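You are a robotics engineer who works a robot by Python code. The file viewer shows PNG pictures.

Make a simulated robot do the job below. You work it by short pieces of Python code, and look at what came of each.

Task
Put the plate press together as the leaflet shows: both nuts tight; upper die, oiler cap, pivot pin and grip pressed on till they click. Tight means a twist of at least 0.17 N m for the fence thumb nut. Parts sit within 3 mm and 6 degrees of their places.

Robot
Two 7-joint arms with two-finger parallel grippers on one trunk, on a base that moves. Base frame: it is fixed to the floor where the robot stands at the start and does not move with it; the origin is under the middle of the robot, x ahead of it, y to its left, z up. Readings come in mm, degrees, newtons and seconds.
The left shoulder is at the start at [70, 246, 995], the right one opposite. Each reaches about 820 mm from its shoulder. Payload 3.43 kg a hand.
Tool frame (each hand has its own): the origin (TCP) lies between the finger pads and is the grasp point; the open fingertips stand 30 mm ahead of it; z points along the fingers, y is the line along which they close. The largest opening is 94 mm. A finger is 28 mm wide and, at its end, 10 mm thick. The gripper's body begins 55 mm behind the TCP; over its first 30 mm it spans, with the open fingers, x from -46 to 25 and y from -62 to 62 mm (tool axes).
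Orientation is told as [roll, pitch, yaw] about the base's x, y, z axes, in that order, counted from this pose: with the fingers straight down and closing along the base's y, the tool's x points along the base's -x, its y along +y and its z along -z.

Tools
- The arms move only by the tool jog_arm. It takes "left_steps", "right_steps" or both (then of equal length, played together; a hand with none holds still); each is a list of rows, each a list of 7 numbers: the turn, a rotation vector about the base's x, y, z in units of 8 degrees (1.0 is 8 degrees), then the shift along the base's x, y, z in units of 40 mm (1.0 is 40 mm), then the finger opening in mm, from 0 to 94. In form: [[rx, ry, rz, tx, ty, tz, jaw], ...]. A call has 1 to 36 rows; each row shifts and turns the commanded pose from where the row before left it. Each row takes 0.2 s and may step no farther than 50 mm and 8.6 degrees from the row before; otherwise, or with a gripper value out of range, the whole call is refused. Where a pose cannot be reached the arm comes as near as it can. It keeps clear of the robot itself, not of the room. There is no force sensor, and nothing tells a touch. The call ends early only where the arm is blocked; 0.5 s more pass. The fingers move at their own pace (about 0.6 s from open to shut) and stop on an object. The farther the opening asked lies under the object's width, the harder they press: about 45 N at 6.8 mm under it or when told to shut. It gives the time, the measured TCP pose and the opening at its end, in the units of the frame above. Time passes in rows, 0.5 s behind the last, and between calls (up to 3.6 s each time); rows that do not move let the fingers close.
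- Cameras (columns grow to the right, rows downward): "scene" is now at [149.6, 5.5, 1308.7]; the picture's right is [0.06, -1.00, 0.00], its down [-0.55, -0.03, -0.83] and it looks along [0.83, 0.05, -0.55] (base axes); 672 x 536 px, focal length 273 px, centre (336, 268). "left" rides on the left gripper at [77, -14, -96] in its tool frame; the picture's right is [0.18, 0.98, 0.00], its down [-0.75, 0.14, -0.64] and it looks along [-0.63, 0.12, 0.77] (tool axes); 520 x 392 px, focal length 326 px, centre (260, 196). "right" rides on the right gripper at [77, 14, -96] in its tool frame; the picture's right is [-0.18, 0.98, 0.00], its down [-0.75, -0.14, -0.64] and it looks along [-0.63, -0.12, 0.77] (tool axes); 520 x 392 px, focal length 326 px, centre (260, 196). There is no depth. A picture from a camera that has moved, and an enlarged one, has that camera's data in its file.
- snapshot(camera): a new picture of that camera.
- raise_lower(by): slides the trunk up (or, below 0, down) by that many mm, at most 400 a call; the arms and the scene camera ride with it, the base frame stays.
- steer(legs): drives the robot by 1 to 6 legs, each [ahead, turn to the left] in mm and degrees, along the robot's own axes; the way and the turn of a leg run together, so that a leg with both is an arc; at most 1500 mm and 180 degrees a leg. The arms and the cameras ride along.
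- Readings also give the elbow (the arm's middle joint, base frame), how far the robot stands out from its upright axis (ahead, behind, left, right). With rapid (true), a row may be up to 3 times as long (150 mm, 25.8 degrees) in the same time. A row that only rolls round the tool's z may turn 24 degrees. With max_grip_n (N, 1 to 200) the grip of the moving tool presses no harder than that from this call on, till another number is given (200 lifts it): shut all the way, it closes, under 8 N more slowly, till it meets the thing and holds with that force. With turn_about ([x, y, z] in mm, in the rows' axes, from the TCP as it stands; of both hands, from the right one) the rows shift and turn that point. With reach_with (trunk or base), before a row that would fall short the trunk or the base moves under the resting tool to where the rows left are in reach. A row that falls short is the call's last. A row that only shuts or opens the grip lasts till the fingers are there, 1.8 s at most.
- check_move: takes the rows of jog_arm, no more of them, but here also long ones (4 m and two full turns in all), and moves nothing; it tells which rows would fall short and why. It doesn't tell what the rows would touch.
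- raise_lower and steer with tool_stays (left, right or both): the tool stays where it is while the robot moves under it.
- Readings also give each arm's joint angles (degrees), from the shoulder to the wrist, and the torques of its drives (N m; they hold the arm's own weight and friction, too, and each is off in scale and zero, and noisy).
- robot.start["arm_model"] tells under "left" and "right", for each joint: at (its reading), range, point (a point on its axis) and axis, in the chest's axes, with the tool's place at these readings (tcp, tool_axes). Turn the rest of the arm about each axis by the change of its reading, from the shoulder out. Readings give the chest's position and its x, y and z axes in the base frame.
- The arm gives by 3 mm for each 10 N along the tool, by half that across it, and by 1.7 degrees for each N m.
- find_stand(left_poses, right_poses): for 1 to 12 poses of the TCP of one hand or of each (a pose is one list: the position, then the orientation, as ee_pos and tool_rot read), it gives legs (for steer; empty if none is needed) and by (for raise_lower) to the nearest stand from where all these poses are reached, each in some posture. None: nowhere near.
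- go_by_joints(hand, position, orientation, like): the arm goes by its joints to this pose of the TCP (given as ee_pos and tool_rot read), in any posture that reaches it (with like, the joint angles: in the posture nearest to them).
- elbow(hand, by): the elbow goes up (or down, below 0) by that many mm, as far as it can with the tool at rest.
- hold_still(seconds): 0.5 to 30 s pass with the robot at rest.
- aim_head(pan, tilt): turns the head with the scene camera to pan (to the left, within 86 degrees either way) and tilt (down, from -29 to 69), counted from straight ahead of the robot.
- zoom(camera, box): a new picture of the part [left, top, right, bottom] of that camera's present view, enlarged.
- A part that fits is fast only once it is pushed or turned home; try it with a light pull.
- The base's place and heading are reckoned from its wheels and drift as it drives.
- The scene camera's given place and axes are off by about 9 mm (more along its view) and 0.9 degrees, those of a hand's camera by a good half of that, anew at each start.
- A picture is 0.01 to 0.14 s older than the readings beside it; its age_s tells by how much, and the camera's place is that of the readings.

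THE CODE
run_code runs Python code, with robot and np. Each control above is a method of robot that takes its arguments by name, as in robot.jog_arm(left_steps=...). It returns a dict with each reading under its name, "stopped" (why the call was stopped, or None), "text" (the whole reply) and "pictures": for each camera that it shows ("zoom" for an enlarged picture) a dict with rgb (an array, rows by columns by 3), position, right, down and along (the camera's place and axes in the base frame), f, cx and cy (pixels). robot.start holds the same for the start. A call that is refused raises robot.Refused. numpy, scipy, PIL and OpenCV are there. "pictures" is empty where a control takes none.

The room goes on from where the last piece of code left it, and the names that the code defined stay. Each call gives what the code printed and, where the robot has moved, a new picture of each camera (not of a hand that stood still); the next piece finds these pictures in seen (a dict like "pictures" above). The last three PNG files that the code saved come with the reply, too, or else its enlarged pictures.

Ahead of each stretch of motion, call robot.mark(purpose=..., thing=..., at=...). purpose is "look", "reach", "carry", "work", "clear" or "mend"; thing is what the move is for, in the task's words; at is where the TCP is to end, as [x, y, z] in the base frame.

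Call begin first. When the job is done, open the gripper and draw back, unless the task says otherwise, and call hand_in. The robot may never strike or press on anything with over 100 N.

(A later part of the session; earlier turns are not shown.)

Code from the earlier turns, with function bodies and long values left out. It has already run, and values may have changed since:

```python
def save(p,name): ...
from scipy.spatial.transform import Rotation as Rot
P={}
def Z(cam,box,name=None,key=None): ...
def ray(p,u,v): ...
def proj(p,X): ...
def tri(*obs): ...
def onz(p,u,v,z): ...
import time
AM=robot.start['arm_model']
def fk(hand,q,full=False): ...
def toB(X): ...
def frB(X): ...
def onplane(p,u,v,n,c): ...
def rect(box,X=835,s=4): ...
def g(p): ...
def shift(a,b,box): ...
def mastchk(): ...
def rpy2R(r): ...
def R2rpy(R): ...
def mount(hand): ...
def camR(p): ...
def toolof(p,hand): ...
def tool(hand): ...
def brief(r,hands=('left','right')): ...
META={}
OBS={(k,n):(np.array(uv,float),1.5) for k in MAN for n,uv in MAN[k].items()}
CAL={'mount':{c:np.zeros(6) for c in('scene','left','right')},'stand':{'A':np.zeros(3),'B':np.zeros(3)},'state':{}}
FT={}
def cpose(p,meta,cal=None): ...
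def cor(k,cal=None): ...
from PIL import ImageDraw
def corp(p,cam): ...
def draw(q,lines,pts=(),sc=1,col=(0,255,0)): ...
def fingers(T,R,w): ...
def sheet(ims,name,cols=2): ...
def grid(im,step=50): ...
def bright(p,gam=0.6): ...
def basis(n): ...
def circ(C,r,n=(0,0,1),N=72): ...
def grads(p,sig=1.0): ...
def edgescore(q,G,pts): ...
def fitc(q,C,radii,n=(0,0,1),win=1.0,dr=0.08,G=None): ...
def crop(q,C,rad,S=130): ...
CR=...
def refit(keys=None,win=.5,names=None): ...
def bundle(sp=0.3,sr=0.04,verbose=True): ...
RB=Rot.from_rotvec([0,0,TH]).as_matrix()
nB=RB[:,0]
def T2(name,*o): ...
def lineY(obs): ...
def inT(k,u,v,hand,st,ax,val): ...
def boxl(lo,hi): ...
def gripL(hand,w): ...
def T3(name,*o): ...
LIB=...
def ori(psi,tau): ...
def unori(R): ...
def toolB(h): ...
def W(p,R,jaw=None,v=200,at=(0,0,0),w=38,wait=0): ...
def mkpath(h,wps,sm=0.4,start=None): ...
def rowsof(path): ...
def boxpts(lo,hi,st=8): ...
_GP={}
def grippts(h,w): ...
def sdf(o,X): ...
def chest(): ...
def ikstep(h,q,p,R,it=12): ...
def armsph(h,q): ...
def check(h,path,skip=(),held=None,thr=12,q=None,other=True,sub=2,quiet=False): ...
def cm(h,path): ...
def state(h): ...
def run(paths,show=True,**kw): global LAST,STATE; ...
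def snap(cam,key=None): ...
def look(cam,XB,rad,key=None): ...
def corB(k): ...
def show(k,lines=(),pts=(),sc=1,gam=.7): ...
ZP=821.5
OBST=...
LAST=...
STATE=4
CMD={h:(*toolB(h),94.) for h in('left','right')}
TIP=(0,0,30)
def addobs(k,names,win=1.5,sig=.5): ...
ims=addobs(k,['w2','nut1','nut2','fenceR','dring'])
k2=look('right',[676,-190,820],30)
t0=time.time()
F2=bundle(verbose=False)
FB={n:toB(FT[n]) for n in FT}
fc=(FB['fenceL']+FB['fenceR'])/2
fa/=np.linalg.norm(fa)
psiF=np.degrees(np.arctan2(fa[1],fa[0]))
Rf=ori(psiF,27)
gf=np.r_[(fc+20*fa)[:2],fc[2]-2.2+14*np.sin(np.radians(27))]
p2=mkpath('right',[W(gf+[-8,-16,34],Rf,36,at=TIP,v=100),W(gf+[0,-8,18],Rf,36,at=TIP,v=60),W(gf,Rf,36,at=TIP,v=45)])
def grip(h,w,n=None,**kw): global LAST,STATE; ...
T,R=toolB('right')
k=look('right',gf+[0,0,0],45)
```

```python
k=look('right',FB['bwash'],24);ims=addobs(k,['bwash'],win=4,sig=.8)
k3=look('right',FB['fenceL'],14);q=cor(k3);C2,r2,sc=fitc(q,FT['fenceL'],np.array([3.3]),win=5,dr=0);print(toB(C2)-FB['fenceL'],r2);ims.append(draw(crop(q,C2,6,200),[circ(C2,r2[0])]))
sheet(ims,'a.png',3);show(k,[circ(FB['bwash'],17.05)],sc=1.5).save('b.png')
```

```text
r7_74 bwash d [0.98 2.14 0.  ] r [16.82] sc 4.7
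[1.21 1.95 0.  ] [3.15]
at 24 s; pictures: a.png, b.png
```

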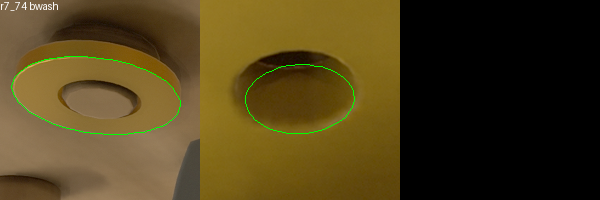

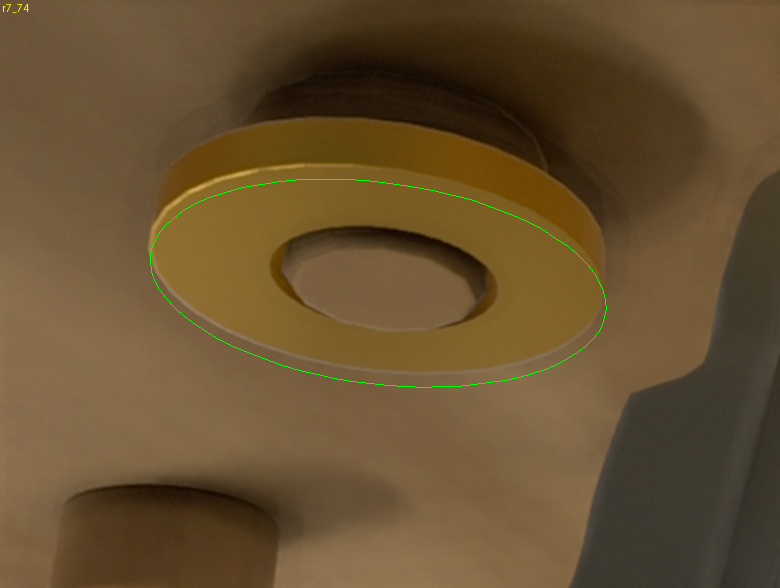

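```python
F2=bundle(verbose=False);print(CAL['mount'],{s:CAL['state'][s] for s in CAL['state'] if s[0]=='right'})
FB={n:toB(FT[n]) for n in FT}
for n in('fenceL','fenceR','boss','studF','studB','dring','w2','bwash'): print(n,FB[n],F2[n])
print(toB(LAST['right_ee_pos']),toolB('right')[0])
def circ3(k,C,radii,n=(0,0,1),win=1.5):
    q=corB(k);return fitc(q,np.array(C,float),np.array(radii,float),n,win=win,dr=0,G=grads(P[k]))
C2,r2,sc=circ3(k3,FB['fenceL']+[1,1.5,0],[3.4],win=1.5);print(C2,r2)
show(k3,[circ(C2,r2[0]),circ(C2+[0,0,-4],r2[0])],sc=1.5).save('a.png')
```

```text
{'scene': array([-3.42,  3.78, 10.18,  0.41,  0.33, -0.61]), 'left': array([ -2.83,  -4.71, -10.07,   0.27,   0.26,  -0.23]), 'right': array([ 4.06, -4.25,  1.38, -0.16,  0.14,  0.02])} {('right', 0): array([ 0.04,  0.05, -0.02, -0.01,  0.01,  0.  ]), ('right', 4): array([-0.36,  0.38,  0.28, -0.03, -0.04, -0.01]), ('right', 5): array([-0.22, -0.39, -0.29,  0.02, -0.01, -0.  ]), ('right', 7): array([ 0.19,  0.36,  0.12, -0.02,  0.01, -0.01])}
fenceL [ 675.84 -110.48  816.96] [0.43 0.41 0.67]
fenceR [ 676.81 -202.33  816.97] [0.37 0.47 0.65]
boss [593.99  75.67 836.61] [0.34 0.3  0.7 ]
studF [547.9   29.82 837.  ] [0.84 0.5  1.48]
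studB [638.93  29.9  837.  ] [1.36 0.85 1.48]
dring [ 629.06 -305.54  823.87] [0.38 0.53 0.63]
w2 [ 624.78 -184.72  821.9 ] [0.3  0.42 0.58]
bwash [ 625.2  -120.94  823.27] [0.26 0.38 0.53]
[ 676.86 -123.42  848.3 ] [ 677.05 -123.03  848.2 ]
[ 677.   -109.06  816.96] [3.48]
at 24 s; pictures: a.png
```

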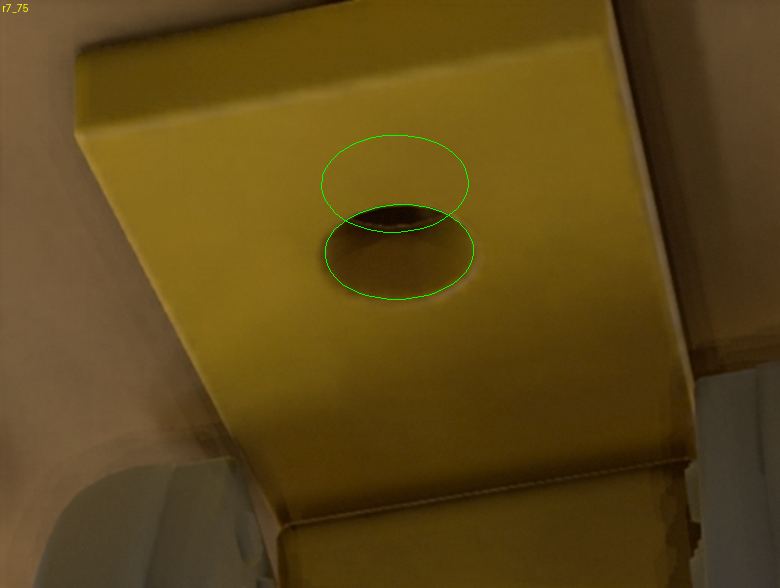

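```python
def Ttrue(h):
    k=snap(h);t,R=cpose(P[k],META[k]);m=CAL['mount'][h];Rn=R@Rot.from_rotvec(np.radians(m[3:])).as_matrix().T;tn=t-Rn@m[:3];tm,Rm=mount(h);RT=Rn@Rm.T;return toB(tn-RT@tm),RB.T@RT
T,R=Ttrue('right');print(T,unori(R))
h1=R.T@(np.array([677.0,-109.4,816.7])-T);print('hole1 in tool',h1)
fdir=R.T@np.array([np.cos(np.radians(270.5)),np.sin(np.radians(270.5)),0]);fdir[1]=0;fdir/=np.linalg.norm(fdir);fup=np.cross([0,1,0],fdir);fup*=np.sign((R@fup)[2]);print(fdir,fup)
Ff=np.stack([fdir,np.cross(fup,fdir),fup],1)
heldF=np.vstack([boxpts([-12,-12,-4],[104,12,0],6),boxpts([20,-12,0],[72,12,13],6)])@Ff.T+h1
tauF=unori(R)[1]
Rp=ori(180.05,tauF);hov=np.array([547.9,29.85,846.])
pc=mkpath('right',[W(gf+[0,-4,16],Rf,at=TIP,v=50),W(gf+[-8,-17,36],Rf,at=TIP,v=90),W([648,-178,910],ori(92,27),at=TIP,v=150),W([600,-205,960],ori(108,27),at=TIP),W([510,-140,930],ori(135,27),at=TIP),W([498,-20,890],ori(145,27),at=TIP),W([518,42,866],ori(160,27),at=TIP,v=150),W(hov+[-22,2,6],ori(177,27),at=h1,v=100),W(hov,Rp,at=h1,v=50)])
OBST.pop('fence',None);q,w=check('right',pc,held=heldF);cm('right',pc)
```

```text
[ 677.19 -123.33  848.53] [90.51 27.13 -0.18]
hole1 in tool [26.91  0.03 21.98]
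[-0.89  0.    0.46] [-0.46  0.   -0.89]
right 24 rows; ik err 55.1 q [ 138.    1.   27.  137. -119.  -40.  157.] elbow [ 463.  -87. 1361.] | close: [((-6.4, 18), ('held', 'column')), ((1.0, 1), ('held', 'tray')), ((4.0, 1), ('tip', 'tray')), ((4.0, 24), ('held', 'studB')), ((4.0, 24), ('held', 'studF')), ((5.3, 24), ('conn', 'beam')), ((6.5, 4), ('body', 'column')), ((8.0, 24), ('conn', 'cheeks')), ((8.6, 3), ('wrist', 'ledge')), ((8.8, 5), ('held', 'ram')), ((9.7, 22), ('tip', 'studF'))]
right hand would fall short: row 11, 12, 13, 14 (row 11: joint 4 at its end (1 is at the shoulder); short by 12.0 mm and 3.0 degrees; another posture of the arm reaches the last pose; with reach_with the robot looks for a place from which the rows are in reach)
at 24 s; pictures: scene
```

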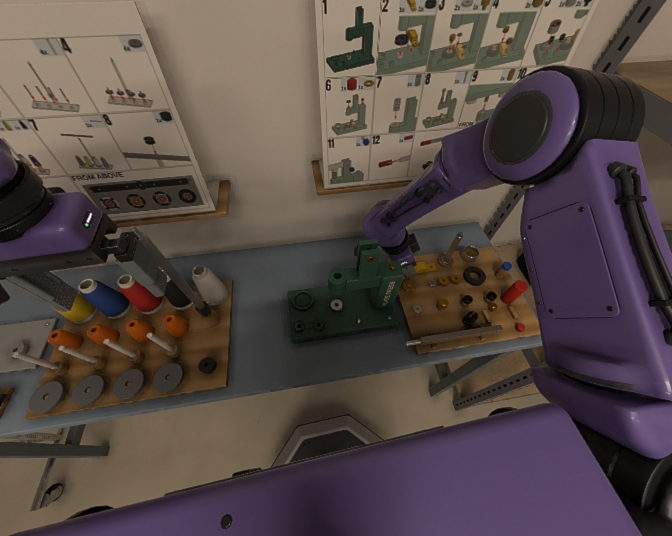

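```python
pc=mkpath('right',[W(gf+[0,-4,16],Rf,at=TIP,v=50),W(gf+[-8,-17,36],Rf,at=TIP,v=90),W([645,-176,910],ori(92,27),at=TIP,v=150),W([590,-200,945],ori(105,22),at=TIP),W([525,-160,915],ori(108,15),at=TIP),W([522,-30,882],ori(115,22),at=TIP),W([515,48,866],ori(145,27),at=TIP,v=150),W(hov+[-30,8,8],ori(174,27),at=h1,v=100),W(hov,Rp,at=h1,v=50)])
q,w=check('right',pc,held=heldF);cm('right',pc)
```

```text
right 26 rows; ik err 0.1 q [ 141.   -7.   25.  137. -124.  -34.  164.] elbow [ 447.  -51. 1372.] | close: [((-8.9, 17), ('held', 'column')), ((1.0, 1), ('held', 'tray')), ((4.0, 1), ('tip', 'tray')), ((4.0, 26), ('held', 'studB')), ((4.0, 26), ('held', 'studF')), ((5.3, 26), ('conn', 'beam')), ((6.4, 4), ('body', 'column')), ((8.0, 26), ('conn', 'cheeks')), ((8.5, 3), ('wrist', 'ledge')), ((9.7, 24), ('tip', 'studF')), ((10.0, 5), ('held', 'ram'))]
every row is in reach
at 24 s; pictures: scene
```

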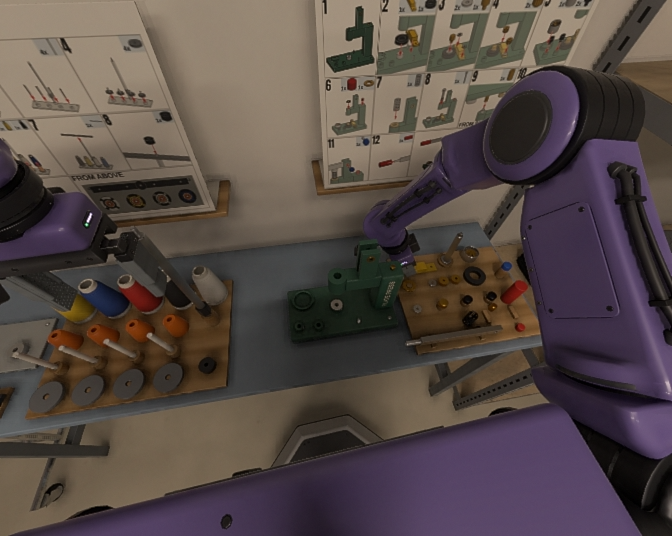

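```python
hov=np.array([548.0,29.85,846.])
pc=mkpath('right',[W(gf+[0,-4,16],Rf,at=TIP,v=50),W(gf+[-8,-17,36],Rf,at=TIP,v=90),W([645,-176,910],ori(92,27),at=TIP,v=150),W([590,-200,945],ori(105,22),at=TIP),W([525,-160,915],ori(108,15),at=TIP),W([515,-30,882],ori(112,22),at=TIP),W([503,62,868],ori(132,27),at=TIP,v=150),W([522,46,864],ori(165,27),at=TIP,v=150),W(hov+[-20,3,7],ori(177,27),at=h1,v=100),W(hov,Rp,at=h1,v=50)])
q,w=check('right',pc,held=heldF);t=cm('right',pc)
def ok(w,t,lim=3,ign=()): return t.startswith('every') and all(v[0]>=lim for k,v in w.items() if k not in ign and k[1] not in ign)
if ok(w,t,ign=[('held','tray')]):
    robot.mark(purpose='carry',thing='fence',at=list(frB(pc[-1][0]-[0,0,20])))
    r=run({'right':pc})
    T,R=toolB('right');k=look('right',hov+[5,0,-10],32);show(k,[circ(T+R@h1,3.45),circ([548,29.85,ZP],3),circ([548,29.85,837],3)],sc=1.6).save('a.png')
```

```text
right 27 rows; ik err 0.3 q [ 142.   -7.   25.  137. -125.  -33.  165.] elbow [ 445.  -46. 1372.] | close: [((1.0, 1), ('held', 'tray')), ((4.0, 1), ('tip', 'tray')), ((4.0, 27), ('held', 'studB')), ((4.0, 27), ('held', 'studF')), ((5.2, 27), ('conn', 'beam')), ((6.3, 4), ('body', 'column')), ((7.9, 27), ('conn', 'cheeks')), ((8.6, 3), ('wrist', 'ledge')), ((8.7, 17), ('held', 'column')), ((10.1, 5), ('held', 'ram')), ((10.4, 25), ('tip', 'studF'))]
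right hand would fall short: row 17 (row 17: the arm would meet the robot's body; short by 9.0 mm and 2.0 degrees; another posture of the arm reaches the last pose; with reach_with the robot looks for a place from which the rows are in reach)
at 24 s; pictures: scene
```

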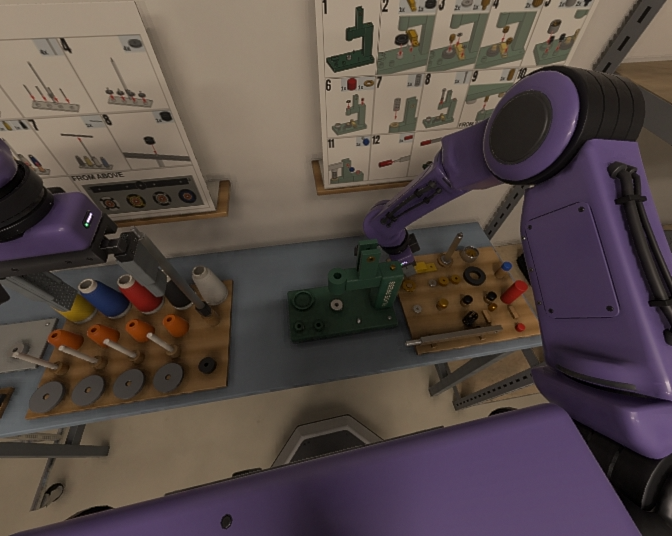

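```python
def qpath(h,path,q=None,every=2):
    q=np.array(LAST[h+'_joint angles']) if q is None else q
    for i in range(1,len(path)):
        q,e=ikstep(h,q,path[i][0],path[i][1])
        if i%every==0: print(i,path[i][0].round(),unori(path[i][1]).round(),q.round(),armsph(h,q)[0][1].round(),round(e))
qpath('right',pc)
head=[W(gf+[0,-4,16],Rf,at=TIP,v=50),W(gf+[-8,-17,36],Rf,at=TIP,v=90),W([645,-176,910],ori(92,27),at=TIP,v=150)]
tail=[W(hov+[-20,3,7],ori(177,27),at=h1,v=100),W(hov,Rp,at=h1,v=50)]
V={}
V['a']=[W([590,-200,945],ori(105,22),at=TIP),W([525,-160,915],ori(110,12),at=TIP),W([515,-30,875],ori(118,12),at=TIP),W([505,50,866],ori(140,15),at=TIP,v=150),W([515,42,864],ori(170,20),at=TIP,v=150)]
V['b']=[W([590,-200,945],ori(110,18),at=TIP),W([510,-160,915],ori(135,3),at=TIP),W([495,-60,885],ori(150,3),at=TIP),W([495,30,875],ori(172,10),at=TIP,v=150)]
for n,v in V.items():
    pc=mkpath('right',head+v+tail);check('right',pc,held=heldF);cm('right',pc)
```

```text
2 [ 676. -125.  859.] [91. 27.  0.] [125.   4.  11.  99. -43. -54. 157.] [ 503. -109. 1308.] 0
4 [ 668. -139.  884.] [91. 27.  0.] [130.   6.  10. 103. -43. -55. 156.] [ 489. -120. 1330.] 0
6 [ 645. -160.  930.] [93. 27. -0.] [141.  10.   8. 112. -45. -56. 153.] [ 453. -143. 1369.] 0
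8 [ 595. -181.  964.] [103.  23.  -0.] [156.  19.   3. 128. -53. -52. 144.] [ 390. -190. 1405.] 0
10 [ 536. -157.  949.] [107.  17.  -0.] [162.  21.   2. 140. -60. -45. 145.] [ 366. -203. 1413.] 0
12 [517. -94. 929.] [110.  18.   0.] [155.  11.  15. 142. -61. -41. 159.] [ 398. -144. 1412.] 0
14 [510. -20. 911.] [113.  22.   0.] [149.  -3.  29. 137. -56. -43. 171.] [ 420.  -66. 1398.] 0
16 [500.  36. 901.] [124.  25.   0.] [149. -15.  38. 133. -54. -43. 171.] [ 408.   -4. 1388.] 0
18 [496.  68. 894.] [138.  27.   0.] [149. -20.  43. 132. -61. -43. 170.] [ 399.   22. 1381.] 0
20 [503.  58. 892.] [153.  27.   0.] [151. -21.  41. 137. -80. -35. 170.] [ 390.   22. 1386.] 0
22 [515.  47. 890.] [166.  27.   0.] [ 148.  -15.   36.  140. -102.  -36.  171.] [ 412.   -6. 1386.] 0
24 [543.  33. 884.] [177.  27.   0.] [ 144.   -9.   28.  139. -120.  -34.  168.] [ 433.  -36. 1380.] 0
26 [559.  30. 879.] [180.  27.   0.] [ 142.   -8.   25.  137. -124.  -33.  165.] [ 444.  -45. 1374.] 0
right 27 rows; ik err 0.2 q [ 138.   -1.   26.  137. -120.  -39.  158.] elbow [ 460.  -79. 1364.] | close: [((1.0, 1), ('held', 'tray')), ((2.9, 17), ('held', 'column')), ((4.0, 1), ('tip', 'tray')), ((4.0, 27), ('held', 'studB')), ((4.0, 27), ('held', 'studF')), ((5.2, 27), ('conn', 'beam')), ((6.3, 4), ('body', 'column')), ((7.9, 27), ('conn', 'cheeks')), ((8.6, 3), ('wrist', 'ledge')), ((10.1, 5), ('held', 'ram')), ((10.4, 25), ('tip', 'studF'))]
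every row is in reach
right 25 rows; ik err 7.1 q [ 141.   -6.   25.  137. -124.  -34.  163.] elbow [ 449.  -54. 1371.] | close: [((1.0, 1), ('held', 'tray')), ((4.0, 1), ('tip', 'tray')), ((4.0, 25), ('held', 'studB')), ((4.0, 25), ('held', 'studF')), ((5.2, 25), ('conn', 'beam')), ((6.1, 17), ('held', 'column')), ((6.4, 4), ('body', 'column')), ((7.9, 25), ('conn', 'cheeks')), ((8.5, 3), ('wrist', 'ledge')), ((10.0, 5), ('held', 'ram')), ((10.4, 23), ('tip', 'studF'))]
right hand would fall short: row 14, 16, 18 (row 14: joint 4 at its end (1 is at the shoulder); short by 12.0 mm and 2.0 degrees; another posture of the arm reaches the last pose; with reach_with the robot looks for a place from which the rows are in reach)
at 24 s; pictures: scene
```

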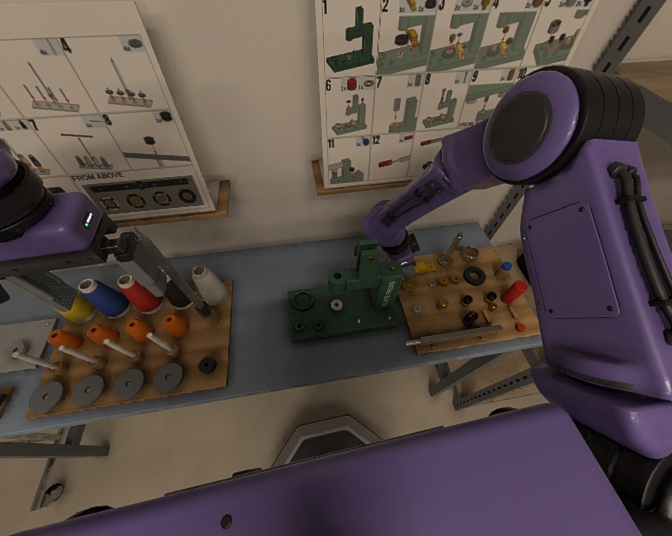

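```python
v=[W([590,-200,945],ori(105,22),at=TIP),W([525,-160,915],ori(110,12),at=TIP),W([510,-30,877],ori(119,11),at=TIP),W([497,54,868],ori(142,12),at=TIP,v=150),W([514,43,864],ori(170,20),at=TIP,v=150)]
pc=mkpath('right',head+v+tail);q,w=check('right',pc,held=heldF);t=cm('right',pc)
if ok(w,t,ign=[('held','tray')]):
    robot.mark(purpose='carry',thing='fence',at=list(frB(pc[-1][0]-[0,0,20])))
    r=run({'right':pc})
    T,R=toolB('right');k=look('right',hov+[5,0,-10],32);show(k,[circ(T+R@h1,3.45),circ([548,29.85,ZP],3),circ([548,29.85,837],3)],sc=1.6).save('a.png')
```

```text
right 27 rows; ik err 0.2 q [ 138.   -0.   26.  137. -120.  -39.  158.] elbow [ 461.  -81. 1363.] | close: [((1.0, 1), ('held', 'tray')), ((4.0, 1), ('tip', 'tray')), ((4.0, 27), ('held', 'studB')), ((4.0, 27), ('held', 'studF')), ((5.2, 27), ('conn', 'beam')), ((6.3, 4), ('body', 'column')), ((7.9, 27), ('conn', 'cheeks')), ((8.6, 3), ('wrist', 'ledge')), ((10.1, 5), ('held', 'ram')), ((10.3, 17), ('held', 'column')), ((10.4, 25), ('tip', 'studF'))]
every row is in reach
t 29.5 chest z 1164.4
right tcp [562.2   29.67 879.22] ori [179.81  26.94  -0.01] err [ 0.28 -0.16  1.39] [-0.01  0.19 -0.24] grip 23.1 q [137.9, 1.7, 26.4, 136.6, -118.5, -40.0, 155.1] elbow [ 462.  -92. 1362.]
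at 30 s; pictures: scene, right, a.png
```

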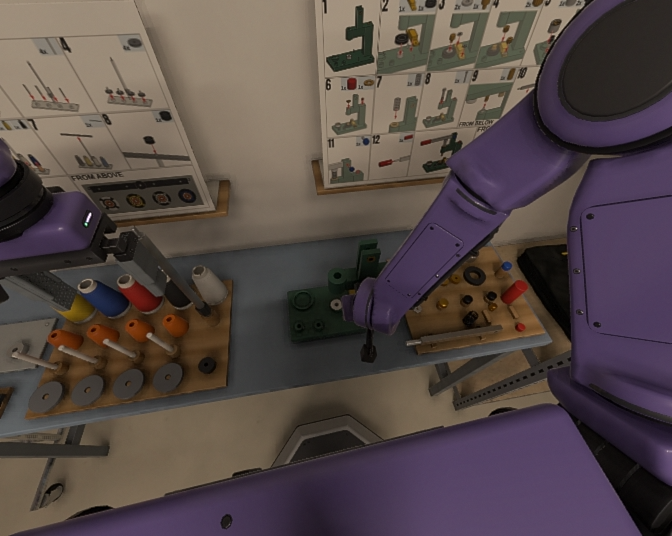

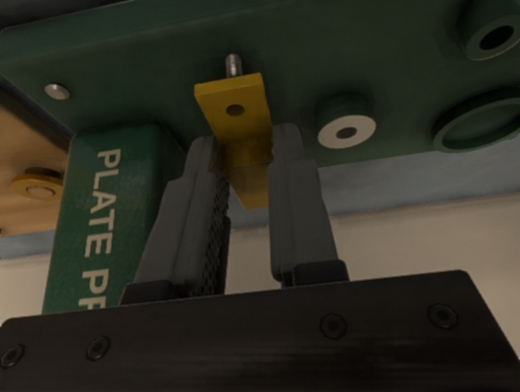

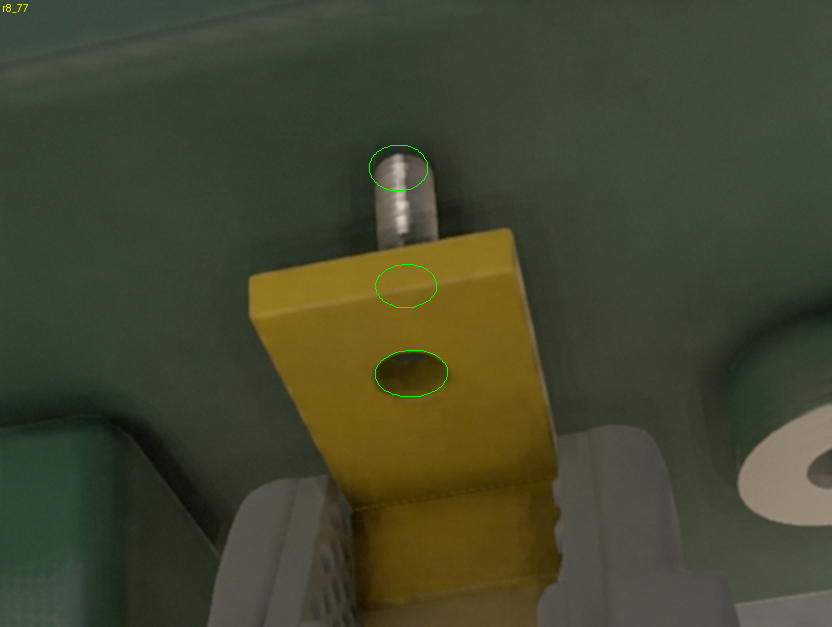

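```python
ka=look('right',FB['boss'],22);kb=look('right',FB['sock2'],16);kc=look('right',[623.8,150,829],30)
ims=addobs(ka,['boss'],sig=.8)+addobs(kb,['sock2'],sig=.8)
F2=bundle(verbose=False);FB={n:toB(FT[n]) for n in FT};print(CAL['mount']['right'],CAL['state']['right',STATE])
for n in('boss','guide','sock2','studF','studB','oiler','bush'): print(n,FB[n],F2[n])
T,R=Ttrue('right');print(T,unori(R),'hole',T+R@h1,'far hole',T+R@(h1+92*fdir))
sheet(ims,'a.png',3)
k=look('right',[548,30,828],12);show(k,[circ([548,29.85,ZP],3),circ([548,29.85,830],3)],sc=1.6).save('b.png');print(k)
show(ka,[circ(FB['boss'],14.1),circ([*FB['boss'][:2],ZP],14.1)],sc=1.6).save('c.png')
```

```text
r8_78 boss d [0.02 0.59 0.  ] r [14.05  5.33] sc 7.9
r8_79 sock2 d [-0.23  0.75  0.  ] r [5.33 9.99] sc 5.1
[ 4.05 -4.31  1.5  -0.16  0.13  0.02] [-0.26  0.06  0.29 -0.   -0.02 -0.  ]
boss [593.83  75.79 836.7 ] [0.31 0.24 0.5 ]
guide [593.81  75.78 965.62] [0.31 0.24 0.53]
sock2 [549.89 125.66 834.96] [0.3  0.25 0.5 ]
studF [547.77  29.96 837.02] [0.83 0.47 1.42]
studB [638.78  30.04 837.02] [1.35 0.82 1.43]
oiler [593.58 -39.75 973.5 ] [0.77 0.32 1.11]
bush [ 575.93   18.03 1033.6 ] [0.35 0.23 0.59]
[562.44  29.34 879.15] [179.8   26.95  -0.01] hole [548.41  29.41 847.36] far hole [640.41  29.09 847.06]
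r8_82
at 30 s; pictures: a.png, b.png, c.png
```

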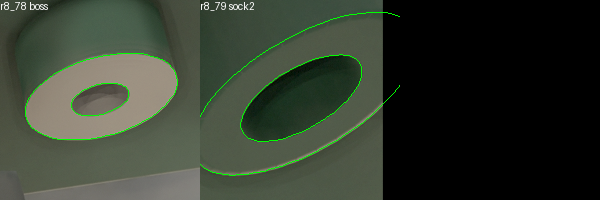

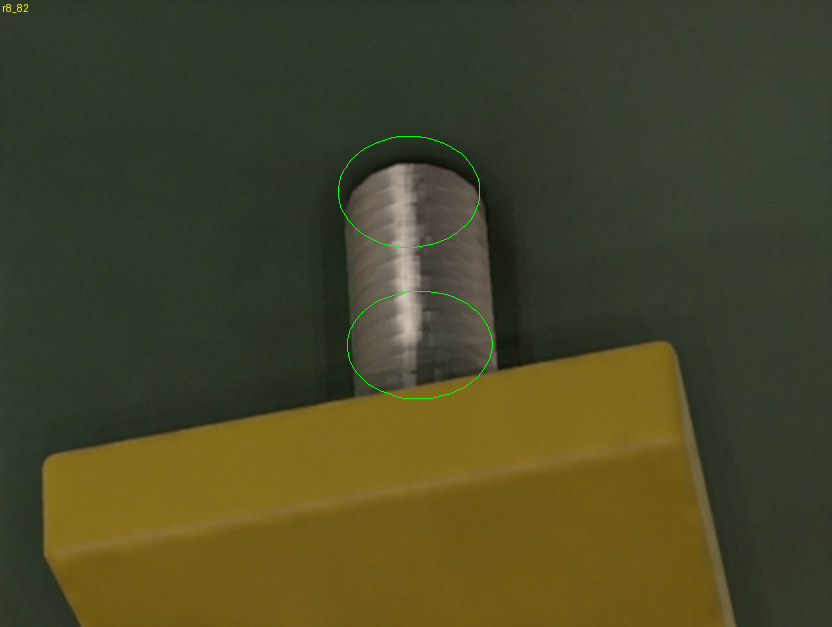

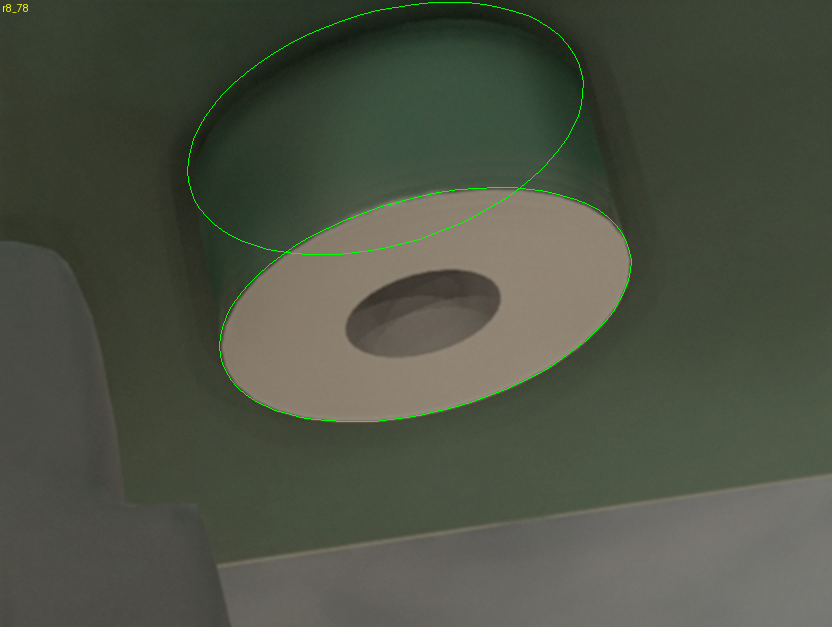

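```python
ZP=822.8;OBST['plate']=('b',[531,-62,800],[657,195,ZP])
def rel(h,d=(0,0,0),rot=(0,0,0),at=(0,0,0),v=30,jaw=None,base=None,w=38,wait=0):
    p,R,j=base or CMD[h];Rn=Rot.from_rotvec(np.radians(rot)).as_matrix()@R;return W(p+R@np.array(at,float)+np.array(d,float),Rn,jaw,v=v,at=at,w=w,wait=wait)
def wb(w,j=0): return (w['p'],w['R'],j)
w1=rel('right',[-.5,.64,-2.5],[0,0,.25],at=h1,v=15);w2=rel('right',[0,0,-5.5],base=wb(w1),v=12)
r=run({'right':mkpath('right',[w1,w2],sm=.2)})
T,R=toolB('right');print('hole',T+R@h1);k=look('right',[548,30,832],22);show(k,[circ(T+R@h1,3.45),circ([547.9,30.05,ZP],3)],sc=1.6).save('a.png')
```

```text
t 30.7 chest z 1164.4
right tcp [561.23  30.08 869.16] ori [180.28  26.86   0.  ] err [-0.2  -0.45 -0.68] [-0.    0.27 -0.02] grip 23.1 q [135.8, 1.9, 26.1, 136.1, -120.1, -41.2, 156.2] elbow [ 469.  -92. 1353.]
hole [547.15  30.04 837.39]
at 31 s; pictures: scene, right, a.png
```

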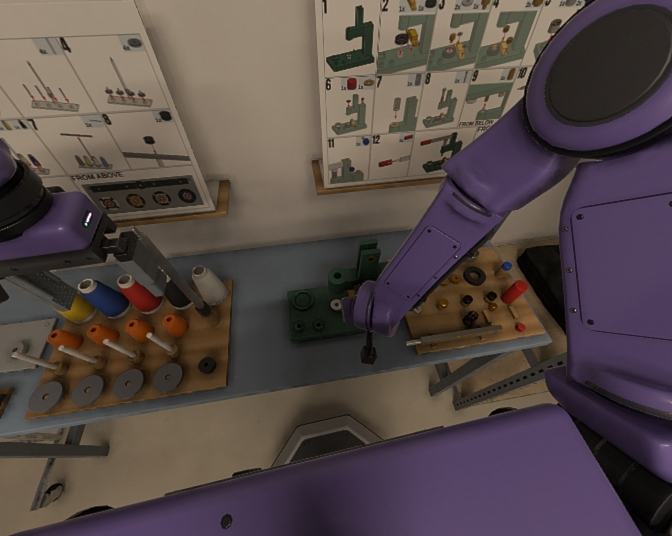

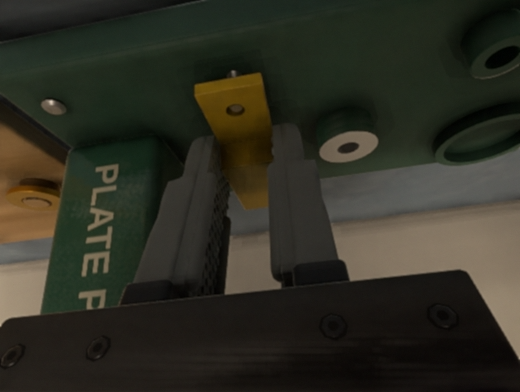

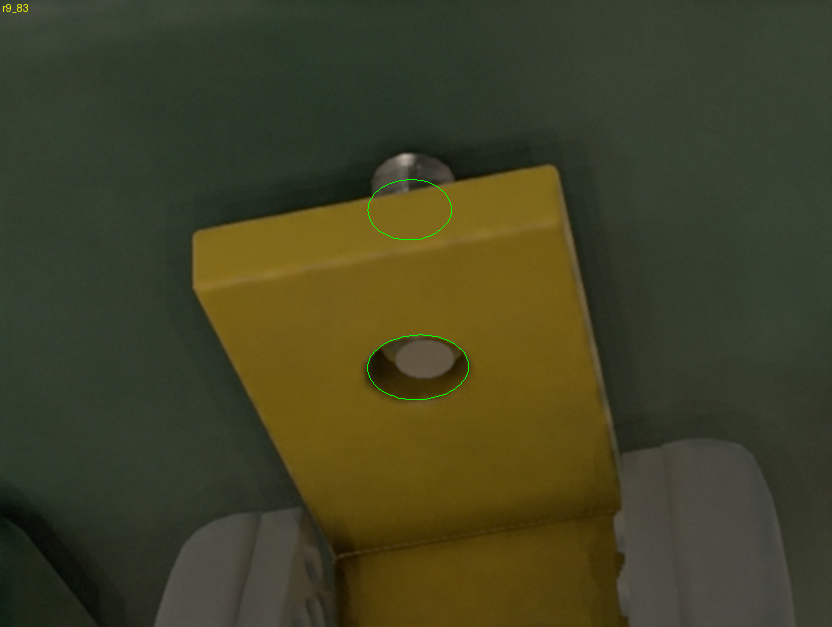

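```python
state('right');print(toB(LAST['right_ee_pos']))
ka=look('right',FB['boss'],22);print(P[ka]['age_s'] if 'age_s' in P[ka] else None,P[ka]['position'],P['r9_83']['position'])
C2,r2,sc=circ3(ka,FB['boss'],CR['boss'],win=3);print(C2-FB['boss'],r2)
k=look('right',[548,30,832],22);T,R=toolB('right');show(k,[circ(T+R@h1,3.45),circ([547.9,30.05,ZP],3)],sc=1.6).save('a.png')
c,Rc=chest();print(Rc@fk('right',LAST['right_joint angles'])[0]+c)
```

```text
right tcp [561.23  30.08 869.16] ori [180.28  26.86   0.  ] err [-0.2  -0.45 -0.68] [-0.    0.27 -0.02] grip 23.1 q [135.8, 1.9, 26.1, 136.1, -120.1, -41.2, 156.2] elbow [ 469.  -92. 1353.]
[561.76  28.46 869.5 ]
0.017 [388.7 229.5 920.1] [388.7 229.5 920.1]
[-4.22 -0.18  0.  ] [13.65  5.18]
[563.31  27.54 870.29]
at 31 s; pictures: a.png
```

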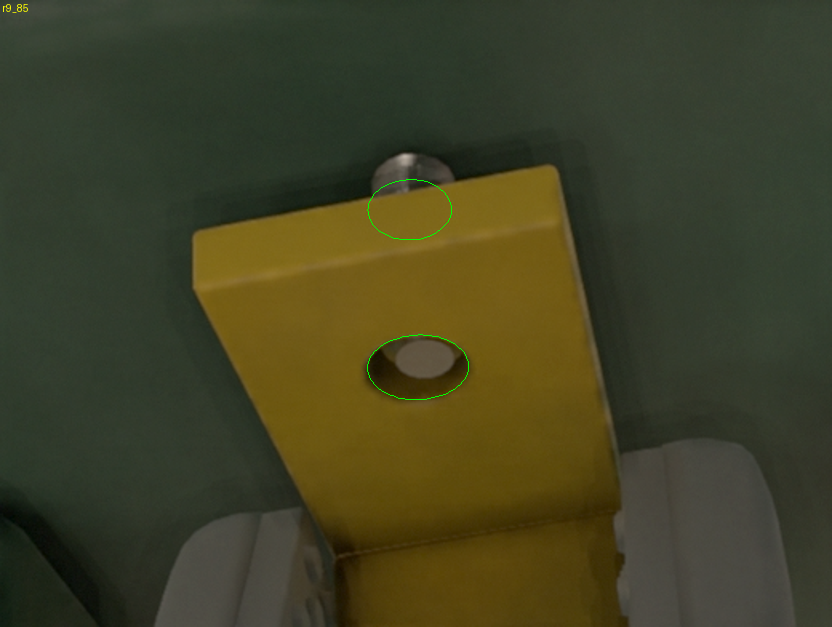

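```python
r=run({'right':mkpath('right',[rel('right',[0,.15,-12.4],v=20)],sm=.2)})
k=look('right',[560,30,828],32);T,R=CMD['right'][:2];show(k,[circ(T+R@h1,3.45)],sc=1.6).save('a.png')
```

```text
t 32.1 chest z 1164.6
right tcp [562.02  30.74 858.79] ori [180.4   27.13   0.02] err [0.6  0.06 1.35] [ 0.02 -0.    0.1 ] grip 23.1 q [131.4, 4.7, 26.7, 135.0, -120.7, -45.7, 155.9] elbow [ 483. -106. 1336.]
at 32 s; pictures: scene, right, a.png
```

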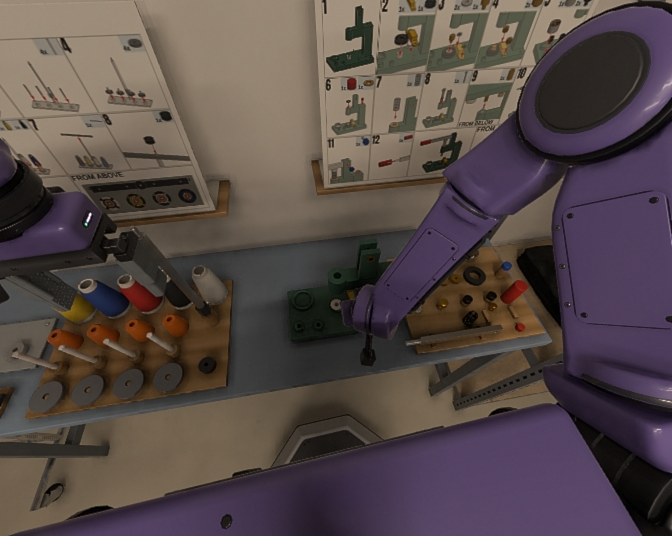

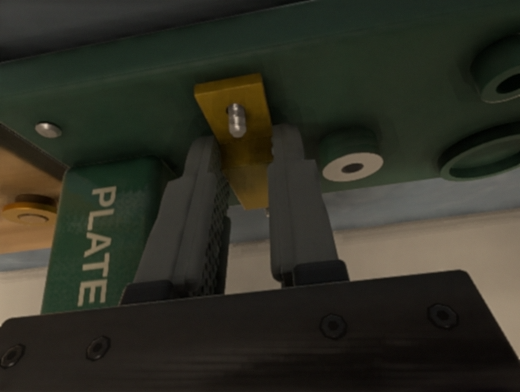

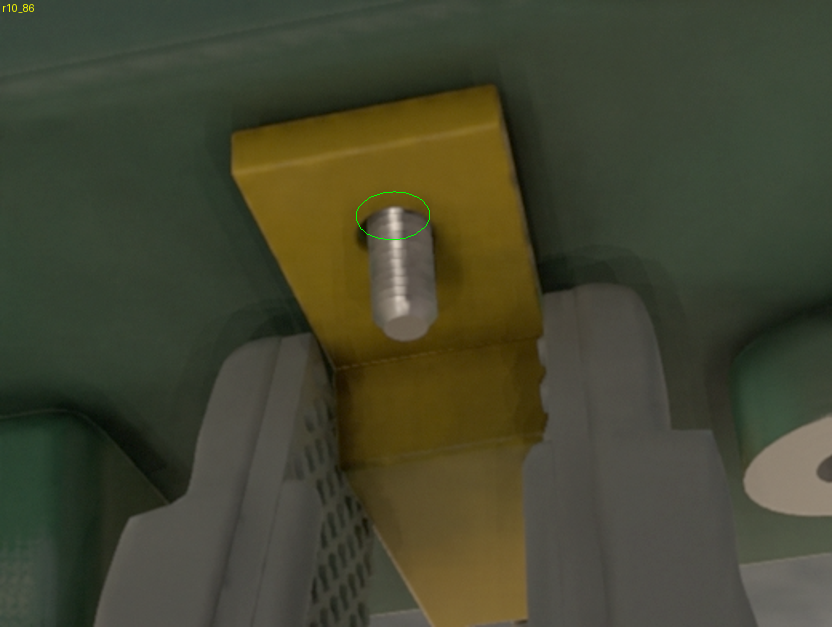

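```python
OBST['fenceP']=('b',[536,18,ZP],[652,42,ZP+4]);OBST['fenceBlk']=('b',[568.3,18,ZP],[619.6,42,ZP+17])
ZT=812.7
def up(phi,th): return ori(phi+180,-th)
def lean(phi,th):  # unit vector from tip toward wrist
    return -up(phi,th)[:,2]
LC=(-14,0,30)
def hv(phi): return np.array([np.cos(np.radians(phi)),np.sin(np.radians(phi)),0])
phi=160;th=56;Rg=up(phi,th);gr=np.r_[FB['dring'][:2],ZT+2.0]-3*hv(phi)
p,R,j=CMD['right']
pa=mkpath('right',[W(p,R,34,wait=.3),W(p-22*R[:,2]+[0,0,6],R,34,v=80),W([522,5,915],ori(195,8),50,at=TIP),W([545,-120,945],ori(262,0),62,at=TIP),W([580,-250,925],ori(320,-30),64,at=TIP),W(gr+[-12,5,42],Rg,64,at=LC,v=120)])
q,w=check('right',pa);cm('right',pa);qpath('right',pa,every=4)
pb=mkpath('right',[W(gr,Rg,63,at=LC,v=50)],start=pa[-1]);q,w=check('right',pb,q=q)
```

```text
right 31 rows; ik err 22.5 q [ 166.   67.  -30.  134. -159.  -64.  -41.] elbow [ 307. -375. 1253.] | close: [((-8.2, 1), ('tip', 'fenceBlk')), ((-1.6, 2), ('tip', 'fenceP')), ((1.6, 1), ('tip', 'plate')), ((4.7, 1), ('fing', 'studF')), ((4.7, 1), ('tip', 'studF')), ((5.1, 12), ('tip', 'column')), ((5.6, 11), ('fing', 'column')), ((5.7, 1), ('conn', 'beam')), ((6.9, 1), ('fing', 'fenceBlk')), ((8.0, 3), ('tip', 'boss'))]
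every row is in reach
4 [553.  30. 879.] [181.  27.  -0.] [ 136.    5.   28.  138. -117.  -44.  153.] [ 468. -106. 1356.] 0
8 [520.  -2. 944.] [198.   8.  -0.] [154.  19.  24. 142. -60. -33.  70.] [ 396. -182. 1403.] 0
12 [531. -56. 959.] [227.   4.  -1.] [156.  40.  18. 140. -56. -53.  31.] [ 373. -280. 1360.] 0
16 [ 543. -110.  972.] [256.   1.  -0.] [161.  54.  13. 136. -52. -70.  -4.] [ 343. -331. 1320.] 0
20 [ 555. -163.  967.] [283. -11.  -4.] [164.  59.   8. 137. -65. -78. -24.] [ 327. -347. 1304.] 0
24 [ 565. -219.  955.] [310. -25.  -2.] [169.  35. -11. 141. -90. -47. -47.] [ 328. -271. 1389.] 0
28 [ 588. -270.  915.] [331. -44.  -1.] [ 167.   52.  -27.  140. -145.  -56.  -34.] [ 321. -338. 1322.] 0
right 7 rows; ik err 28.3 q [ 166.   81.  -29.  127. -159.  -63.  -53.] elbow [ 292. -391. 1188.] | close: [((0.3, 6), ('fing', 'nut2')), ((1.9, 7), ('tip', 'tray')), ((2.9, 7), ('tip', 'dring')), ((3.3, 6), ('tip', 'nut2')), ((5.0, 7), ('fing', 'dring')), ((8.3, 7), ('conn', 'bd1')), ((11.2, 7), ('conn', 'spring')), ((12.0, 7), ('fing', 'tray'))]
at 32 s; pictures: scene
```

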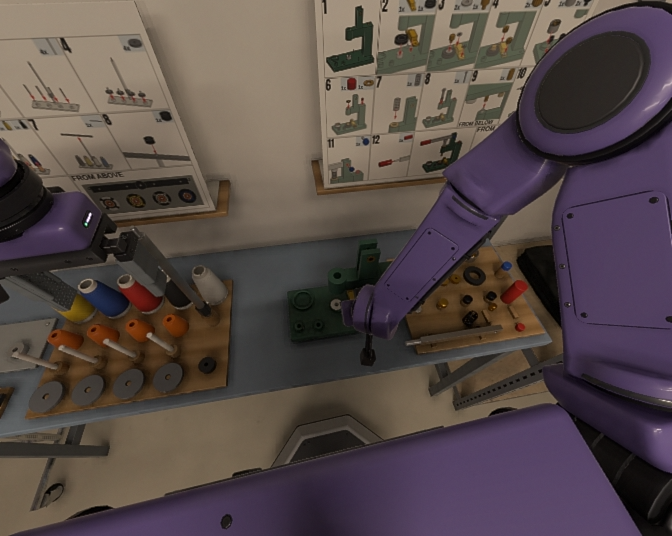

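```python
LIB2=r'''
def sp1(w,p,q):
    p=p-w*(w@p);q=q-w*(w@q);return np.arctan2(w@np.cross(p,q),p@q)
def sp2(w1,w2,p,q):
    c=w1@w2;a=(c*(w2@p)-w1@q)/(c*c-1);b=(c*(w1@q)-w2@p)/(c*c-1);x=np.cross(w1,w2);g=(p@p-a*a-b*b-2*a*b*c)/(x@x)
    if g<0: return []
    return [(sp1(w1,z,q),sp1(w2,p,z)) for z in(a*w1+b*w2+s*np.sqrt(g)*x for s in(1,-1))]
def rv(w,t): return Rot.from_rotvec(w*t).as_matrix()
def dec3(w,R):
    out=[]
    for t1,t2 in sp2(w[0],w[1],w[2],R@w[2]):
        M=(rv(w[0],t1)@rv(w[1],t2)).T@R;p=np.cross(w[2],[1,.3,.2]);out.append(np.degrees([t1,t2,sp1(w[2],p,M@p)]))
    return out
ZERO={h:fk(h,np.zeros(7),True) for h in('left','right')}
def ikall(h,p,R,sws=range(-30,150,10),ch=None):
    c,Rc=ch or chest();p=Rc.T@(p-c);R=Rc.T@R;T0,RT0,pts,ax=ZERO[h];S=pts[1];Wc=p-190*R[:,2];d=np.linalg.norm(Wc-S);rg=np.array(AM[h]['range'])
    wr=lambda t:pts[3]+rv(ax[3],np.radians(t))@(pts[5]-pts[3])
    from scipy.optimize import brentq
    try: q4=brentq(lambda t:np.linalg.norm(wr(t)-S)-d,12,150)
    except ValueError: return []
    u0=(wr(q4)-S)/d;e0=pts[3]-S;e0-=u0*(e0@u0);e0/=np.linalg.norm(e0);u=(Wc-S)/d;side=np.array([0,1. if h=='left' else -1,0])
    upv=np.array([0,0,1.])-u*u[2];upv/=np.linalg.norm(upv);o=np.cross(u,upv)*(-1 if h=='left' else 1);out=[]
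    for sw in sws:
        e=np.cos(np.radians(sw))*upv+np.sin(np.radians(sw))*o;R3=np.stack([u,e,np.cross(u,e)],1)@np.stack([u0,e0,np.cross(u0,e0)],1).T
        for a in dec3(ax[:3],R3):
            if a[0]<-90: a[0]+=360
            if (a<rg[:3,0]).any() or (a>rg[:3,1]).any(): continue
            for b in dec3(ax[4:],(R3@rv(ax[3],np.radians(q4))).T@R@RT0.T):
                q=np.r_[a,q4,b];m=min((q-rg[:,0]).min(),(rg[:,1]-q).min());out.append((sw,q,m))
    return out
def iktab(h,name,w,sws=(0,20,40,60,80),ch=None):
    s=ikall(h,w['p'],w['R'],sws,ch);print(name,'none' if not s else '')
    for br in(-1,1): print('  ',' | '.join('%d:%s%s'%(sw,' '.join('%d'%x for x in q),'*' if m<0 else '') for sw,q,m in s if q[5]*br>0))
'''
exec(LIB2)
gb=np.r_[FB['boss'][:2],ZP+2]
for n,w in [('ring pick',W(gr,up(160,56),at=LC)),('ring pick150',W(gr,up(150,56),at=LC)),('ring place',W(gb,up(125,56),at=LC)),('w1 pick',W([559,-120,816],up(180,45),at=LC)),('studF 180',W([548,30,830],up(180,50),at=LC)),('studF 130',W([548,30,830],up(130,58),at=LC)),('studF 220',W([548,30,830],up(220,58),at=LC)),('ldie pick',W([559,-184,826],up(180,55),at=LC)),('die press',W([594,76,890],up(185,88),at=TIP))]: iktab('right',n,w)
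```

```text
ring pick 
   0:125 29 -19 125 -172 -72 18* | 20:133 47 -17 125 -175 -67 -1* | 40:144 65 -19 125 -177 -62 -22* | 60:3 98 128 125 -176 -58 -44* | 80:112 104 28 125 -174 -54 -67*
   0:125 29 -19 125 -32 72 158 | 20:133 47 -17 125 -32 67 141 | 40:144 65 -19 125 -31 62 123 | 60:3 98 128 125 -27 58 104 | 80:112 104 28 125 -23 54 83
ring pick150 
   0:123 24 -15 126 -156 -73 20 | 20:128 42 -11 126 -158 -73 2 | 40:134 61 -8 126 -160 -73 -16 | 60:143 79 -11 126 -163 -72 -35 | 80:127 98 12 126 -166 -71 -55*
   0:123 24 -15 126 -16 73 160 | 20:128 42 -11 126 -19 73 141 | 40:134 61 -8 126 -22 73 122 | 60:143 79 -11 126 -24 72 103 | 80:127 98 12 126 -25 71 85
ring place 
   40:107 -17 41 98 -57 -110 22 | 60:95 -6 51 98 -59 -131 32 | 80:81 2 62 98 -53 -159 48
   40:107 -17 41 98 51 110 131 | 60:95 -6 51 98 24 131 116 | 80:81 2 62 98 -14 159 87
w1 pick 
   0:124 6 -4 145 -162 -77 19* | 20:126 26 -2 145 -164 -75 0* | 40:126 46 0 145 -164 -73 -21* | 60:125 65 3 145 -165 -71 -41* | 80:104 85 27 145 -164 -69 -62*
   0:124 6 -4 145 -26 77 156* | 20:126 26 -2 145 -26 75 137* | 40:126 46 0 145 -25 73 118* | 60:125 65 3 145 -24 71 98* | 80:104 85 27 145 -23 69 78*
studF 180 
   20:124 -14 27 141 -121 -84 20 | 40:115 2 29 141 -122 -96 9 | 60:104 19 35 141 -126 -106 -1 | 80:90 34 45 141 -132 -112 -15
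   20:124 -14 27 141 9 84 151 | 40:115 2 29 141 -1 96 131 | 60:104 19 35 141 -13 106 110 | 80:90 34 45 141 -26 112 90
studF 130 
   40:110 -15 40 114 -61 -110 32 | 60:97 -2 48 114 -59 -134 43
   40:110 -15 40 114 47 110 140 | 60:97 -2 48 114 19 134 122
studF 220 
   0:118 -3 2 141 179 -93 15* | 20:117 15 5 141 169 -81 -5* | 40:114 35 10 141 163 -69 -25 | 60:107 54 18 141 160 -56 -47 | 80:85 71 42 141 163 -45 -72
   0:118 -3 2 141 -56 93 139 | 20:117 15 5 141 -56 81 128 | 40:114 35 10 141 -55 69 116 | 60:107 54 18 141 -50 56 102 | 80:85 71 42 141 -40 45 84
ldie pick 
   0:123 27 -17 143 -178 -90 14* | 20:131 46 -18 143 173 -80 -5* | 40:145 64 -27 143 167 -69 -26* | 60:14 101 108 143 166 -58 -48* | 80:92 109 35 143 169 -48 -73*
   0:123 27 -17 143 -51 90 141 | 20:131 46 -18 143 -52 80 128 | 40:145 64 -27 143 -50 69 115 | 60:14 101 108 143 -45 58 100 | 80:92 109 35 143 -36 48 80
die press 
   40:99 -11 25 126 -89 -165 60* | 60:90 4 31 126 -99 -175 50* | 80:79 20 41 126 -139 -154 12
   40:99 -11 25 126 -61 165 87* | 60:90 4 31 126 -91 175 59* | 80:79 20 41 126 -91 154 61
at 32 s; pictures: none, as the robot has not moved
```

```python
_src=LIB[LIB.index('def mkpath'):LIB.index('def rowsof')].replace("        a=w['at'];","        if w['jaw'] is not None and w['jaw']>j0 and j0<1 and start is None: j0=min(LAST[h+'_grip_width']-3,w['jaw'])\n        a=w['at'];");exec(_src)
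_src=LIB[LIB.index('def check'):LIB.index('def cm')].replace("G=grippts(h,b[2])","G=grippts(h,max(b[2],hw) if b[2]<hw else b[2])").replace("quiet=False)","quiet=False,hw=None,qs=None)").replace("worst={};","worst={};hw=(LAST[h+'_grip_width'] if CMD[h][2]<1 else 0) if hw is None else hw;").replace("q,e=ikstep(h,q,b[0],b[1]);","q,e=(qs[i],0) if qs is not None else ikstep(h,q,b[0],b[1]);");exec(_src)
def fkB(h,q):
    c,Rc=chest();T,R=fk(h,q);return Rc@T+c,Rc@R
def jpath(h,q0,q1,jaw,n=16):
    qs=[np.array(q0)+(np.array(q1)-q0)*s for s in np.linspace(0,1,n+1)];return [(*fkB(h,q),jaw) for q in qs],qs
def pickq(h,w,sw,br):
    return [q for s,q,m in ikall(h,w['p'],w['R'],[sw]) if q[5]*br>0 and abs(q[2])<100][0]
p,R,j=CMD['right']
pa=mkpath('right',[W(p,R,33,wait=.25),W(p-25*R[:,2]+[0,0,6],R,33,v=80),W([515,20,915],ori(180,10),63,at=TIP,v=150)])
q,w=check('right',pa);cm('right',pa)
phi=156;th=56;Rg=up(phi,th);gr=np.r_[FB['dring'][:2],ZT+2.0]-3*hv(phi)
wpre=W(gr+[-15,8,62],Rg,at=LC);q1=pickq('right',wpre,20,1);print(q1)
pj,qs=jpath('right',q,q1,63);check('right',pj,qs=qs,thr=40)
for a in pj[::2]: print((a[0]+30*a[1][:,2]).round(),unori(a[1]).round())
pb=mkpath('right',[W(gr+[-4,2,25],Rg,at=LC),W(gr,Rg,63,at=LC,v=50)],start=pj[-1]);q,w=check('right',pb,q=q1)
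```

```text
right 8 rows; ik err 0.2 q [154.  13.  30. 142. -62. -33.  98.] elbow [ 397. -148. 1411.] | close: [((-1.3, 1), ('tip', 'fenceBlk')), ((-1.1, 1), ('tip', 'fenceP')), ((1.6, 1), ('tip', 'plate')), ((5.7, 1), ('conn', 'beam')), ((6.9, 1), ('fing', 'fenceBlk')), ((8.3, 2), ('tip', 'boss')), ((10.0, 1), ('fing', 'studF')), ((10.0, 1), ('tip', 'studF')), ((10.7, 5), ('fing', 'column'))]
every row is in reach
[149.04  40.52 -24.88 137.01 -23.55  66.4  141.08]
right 16 rows; ik err 0.0 q [149.  41. -25. 137. -24.  66. 141.] elbow [ 388. -296. 1333.] | close: [((-23.0, 10), ('fing', 'column')), ((-22.8, 10), ('tip', 'column')), ((-15.9, 6), ('fing', 'beam')), ((-15.9, 6), ('tip', 'beam')), ((-14.4, 6), ('fing', 'cheeks')), ((-7.1, 6), ('body', 'cheeks')), ((1.3, 5), ('tip', 'guide')), ((3.6, 7), ('fing', 'oiler')), ((5.3, 5), ('fing', 'guide')), ((5.3, 8), ('body', 'column')), ((7.5, 9), ('cam', 'cheeks')), ((11.8, 7), ('body', 'oiler')), ((13.3, 7), ('conn', 'column')), ((15.9, 7), ('tip', 'cheeks')), ((16.9, 14), ('tip', 'ram')), ((18.2, 3), ('conn', 'cheeks')), ((22.6, 6), ('conn', 'oiler')), ((22.9, 16), ('fing', 'grip')), ((24.0, 6), ('body', 'beam')), ((26.4, 14), ('fing', 'ram')), ((29.5, 16), ('tip', 'grip')), ((34.2, 4), ('conn', 'beam')), ((38.5, 16), ('tip', 'pin'))]
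[515.  20. 915.] [180.  10.   0.]
[520.  29. 909.] [157.   3.  12.]
[540.  33. 909.] [132.  -9.  21.]
[572.  23. 912.] [104. -23.  24.]
[608.  -7. 915.] [ 75. -36.  22.]
[640. -58. 914.] [ 49. -44.  17.]
[ 659. -129.  908.] [ 24. -50.  11.]
[ 655. -213.  899.] [359. -53.   5.]
[ 624. -302.  888.] [336. -56.  -0.]
right 6 rows; ik err 0.3 q [132.  48. -15. 126. -28.  70. 139.] elbow [ 415. -318. 1270.] | close: [((0.6, 6), ('fing', 'nut2')), ((1.9, 6), ('tip', 'tray')), ((3.0, 6), ('tip', 'dring')), ((5.0, 6), ('fing', 'dring')), ((5.3, 5), ('tip', 'nut2')), ((5.4, 6), ('conn', 'bd1')), ((8.9, 6), ('conn', 'spring')), ((12.0, 6), ('fing', 'tray'))]
at 32 s; pictures: scene
```

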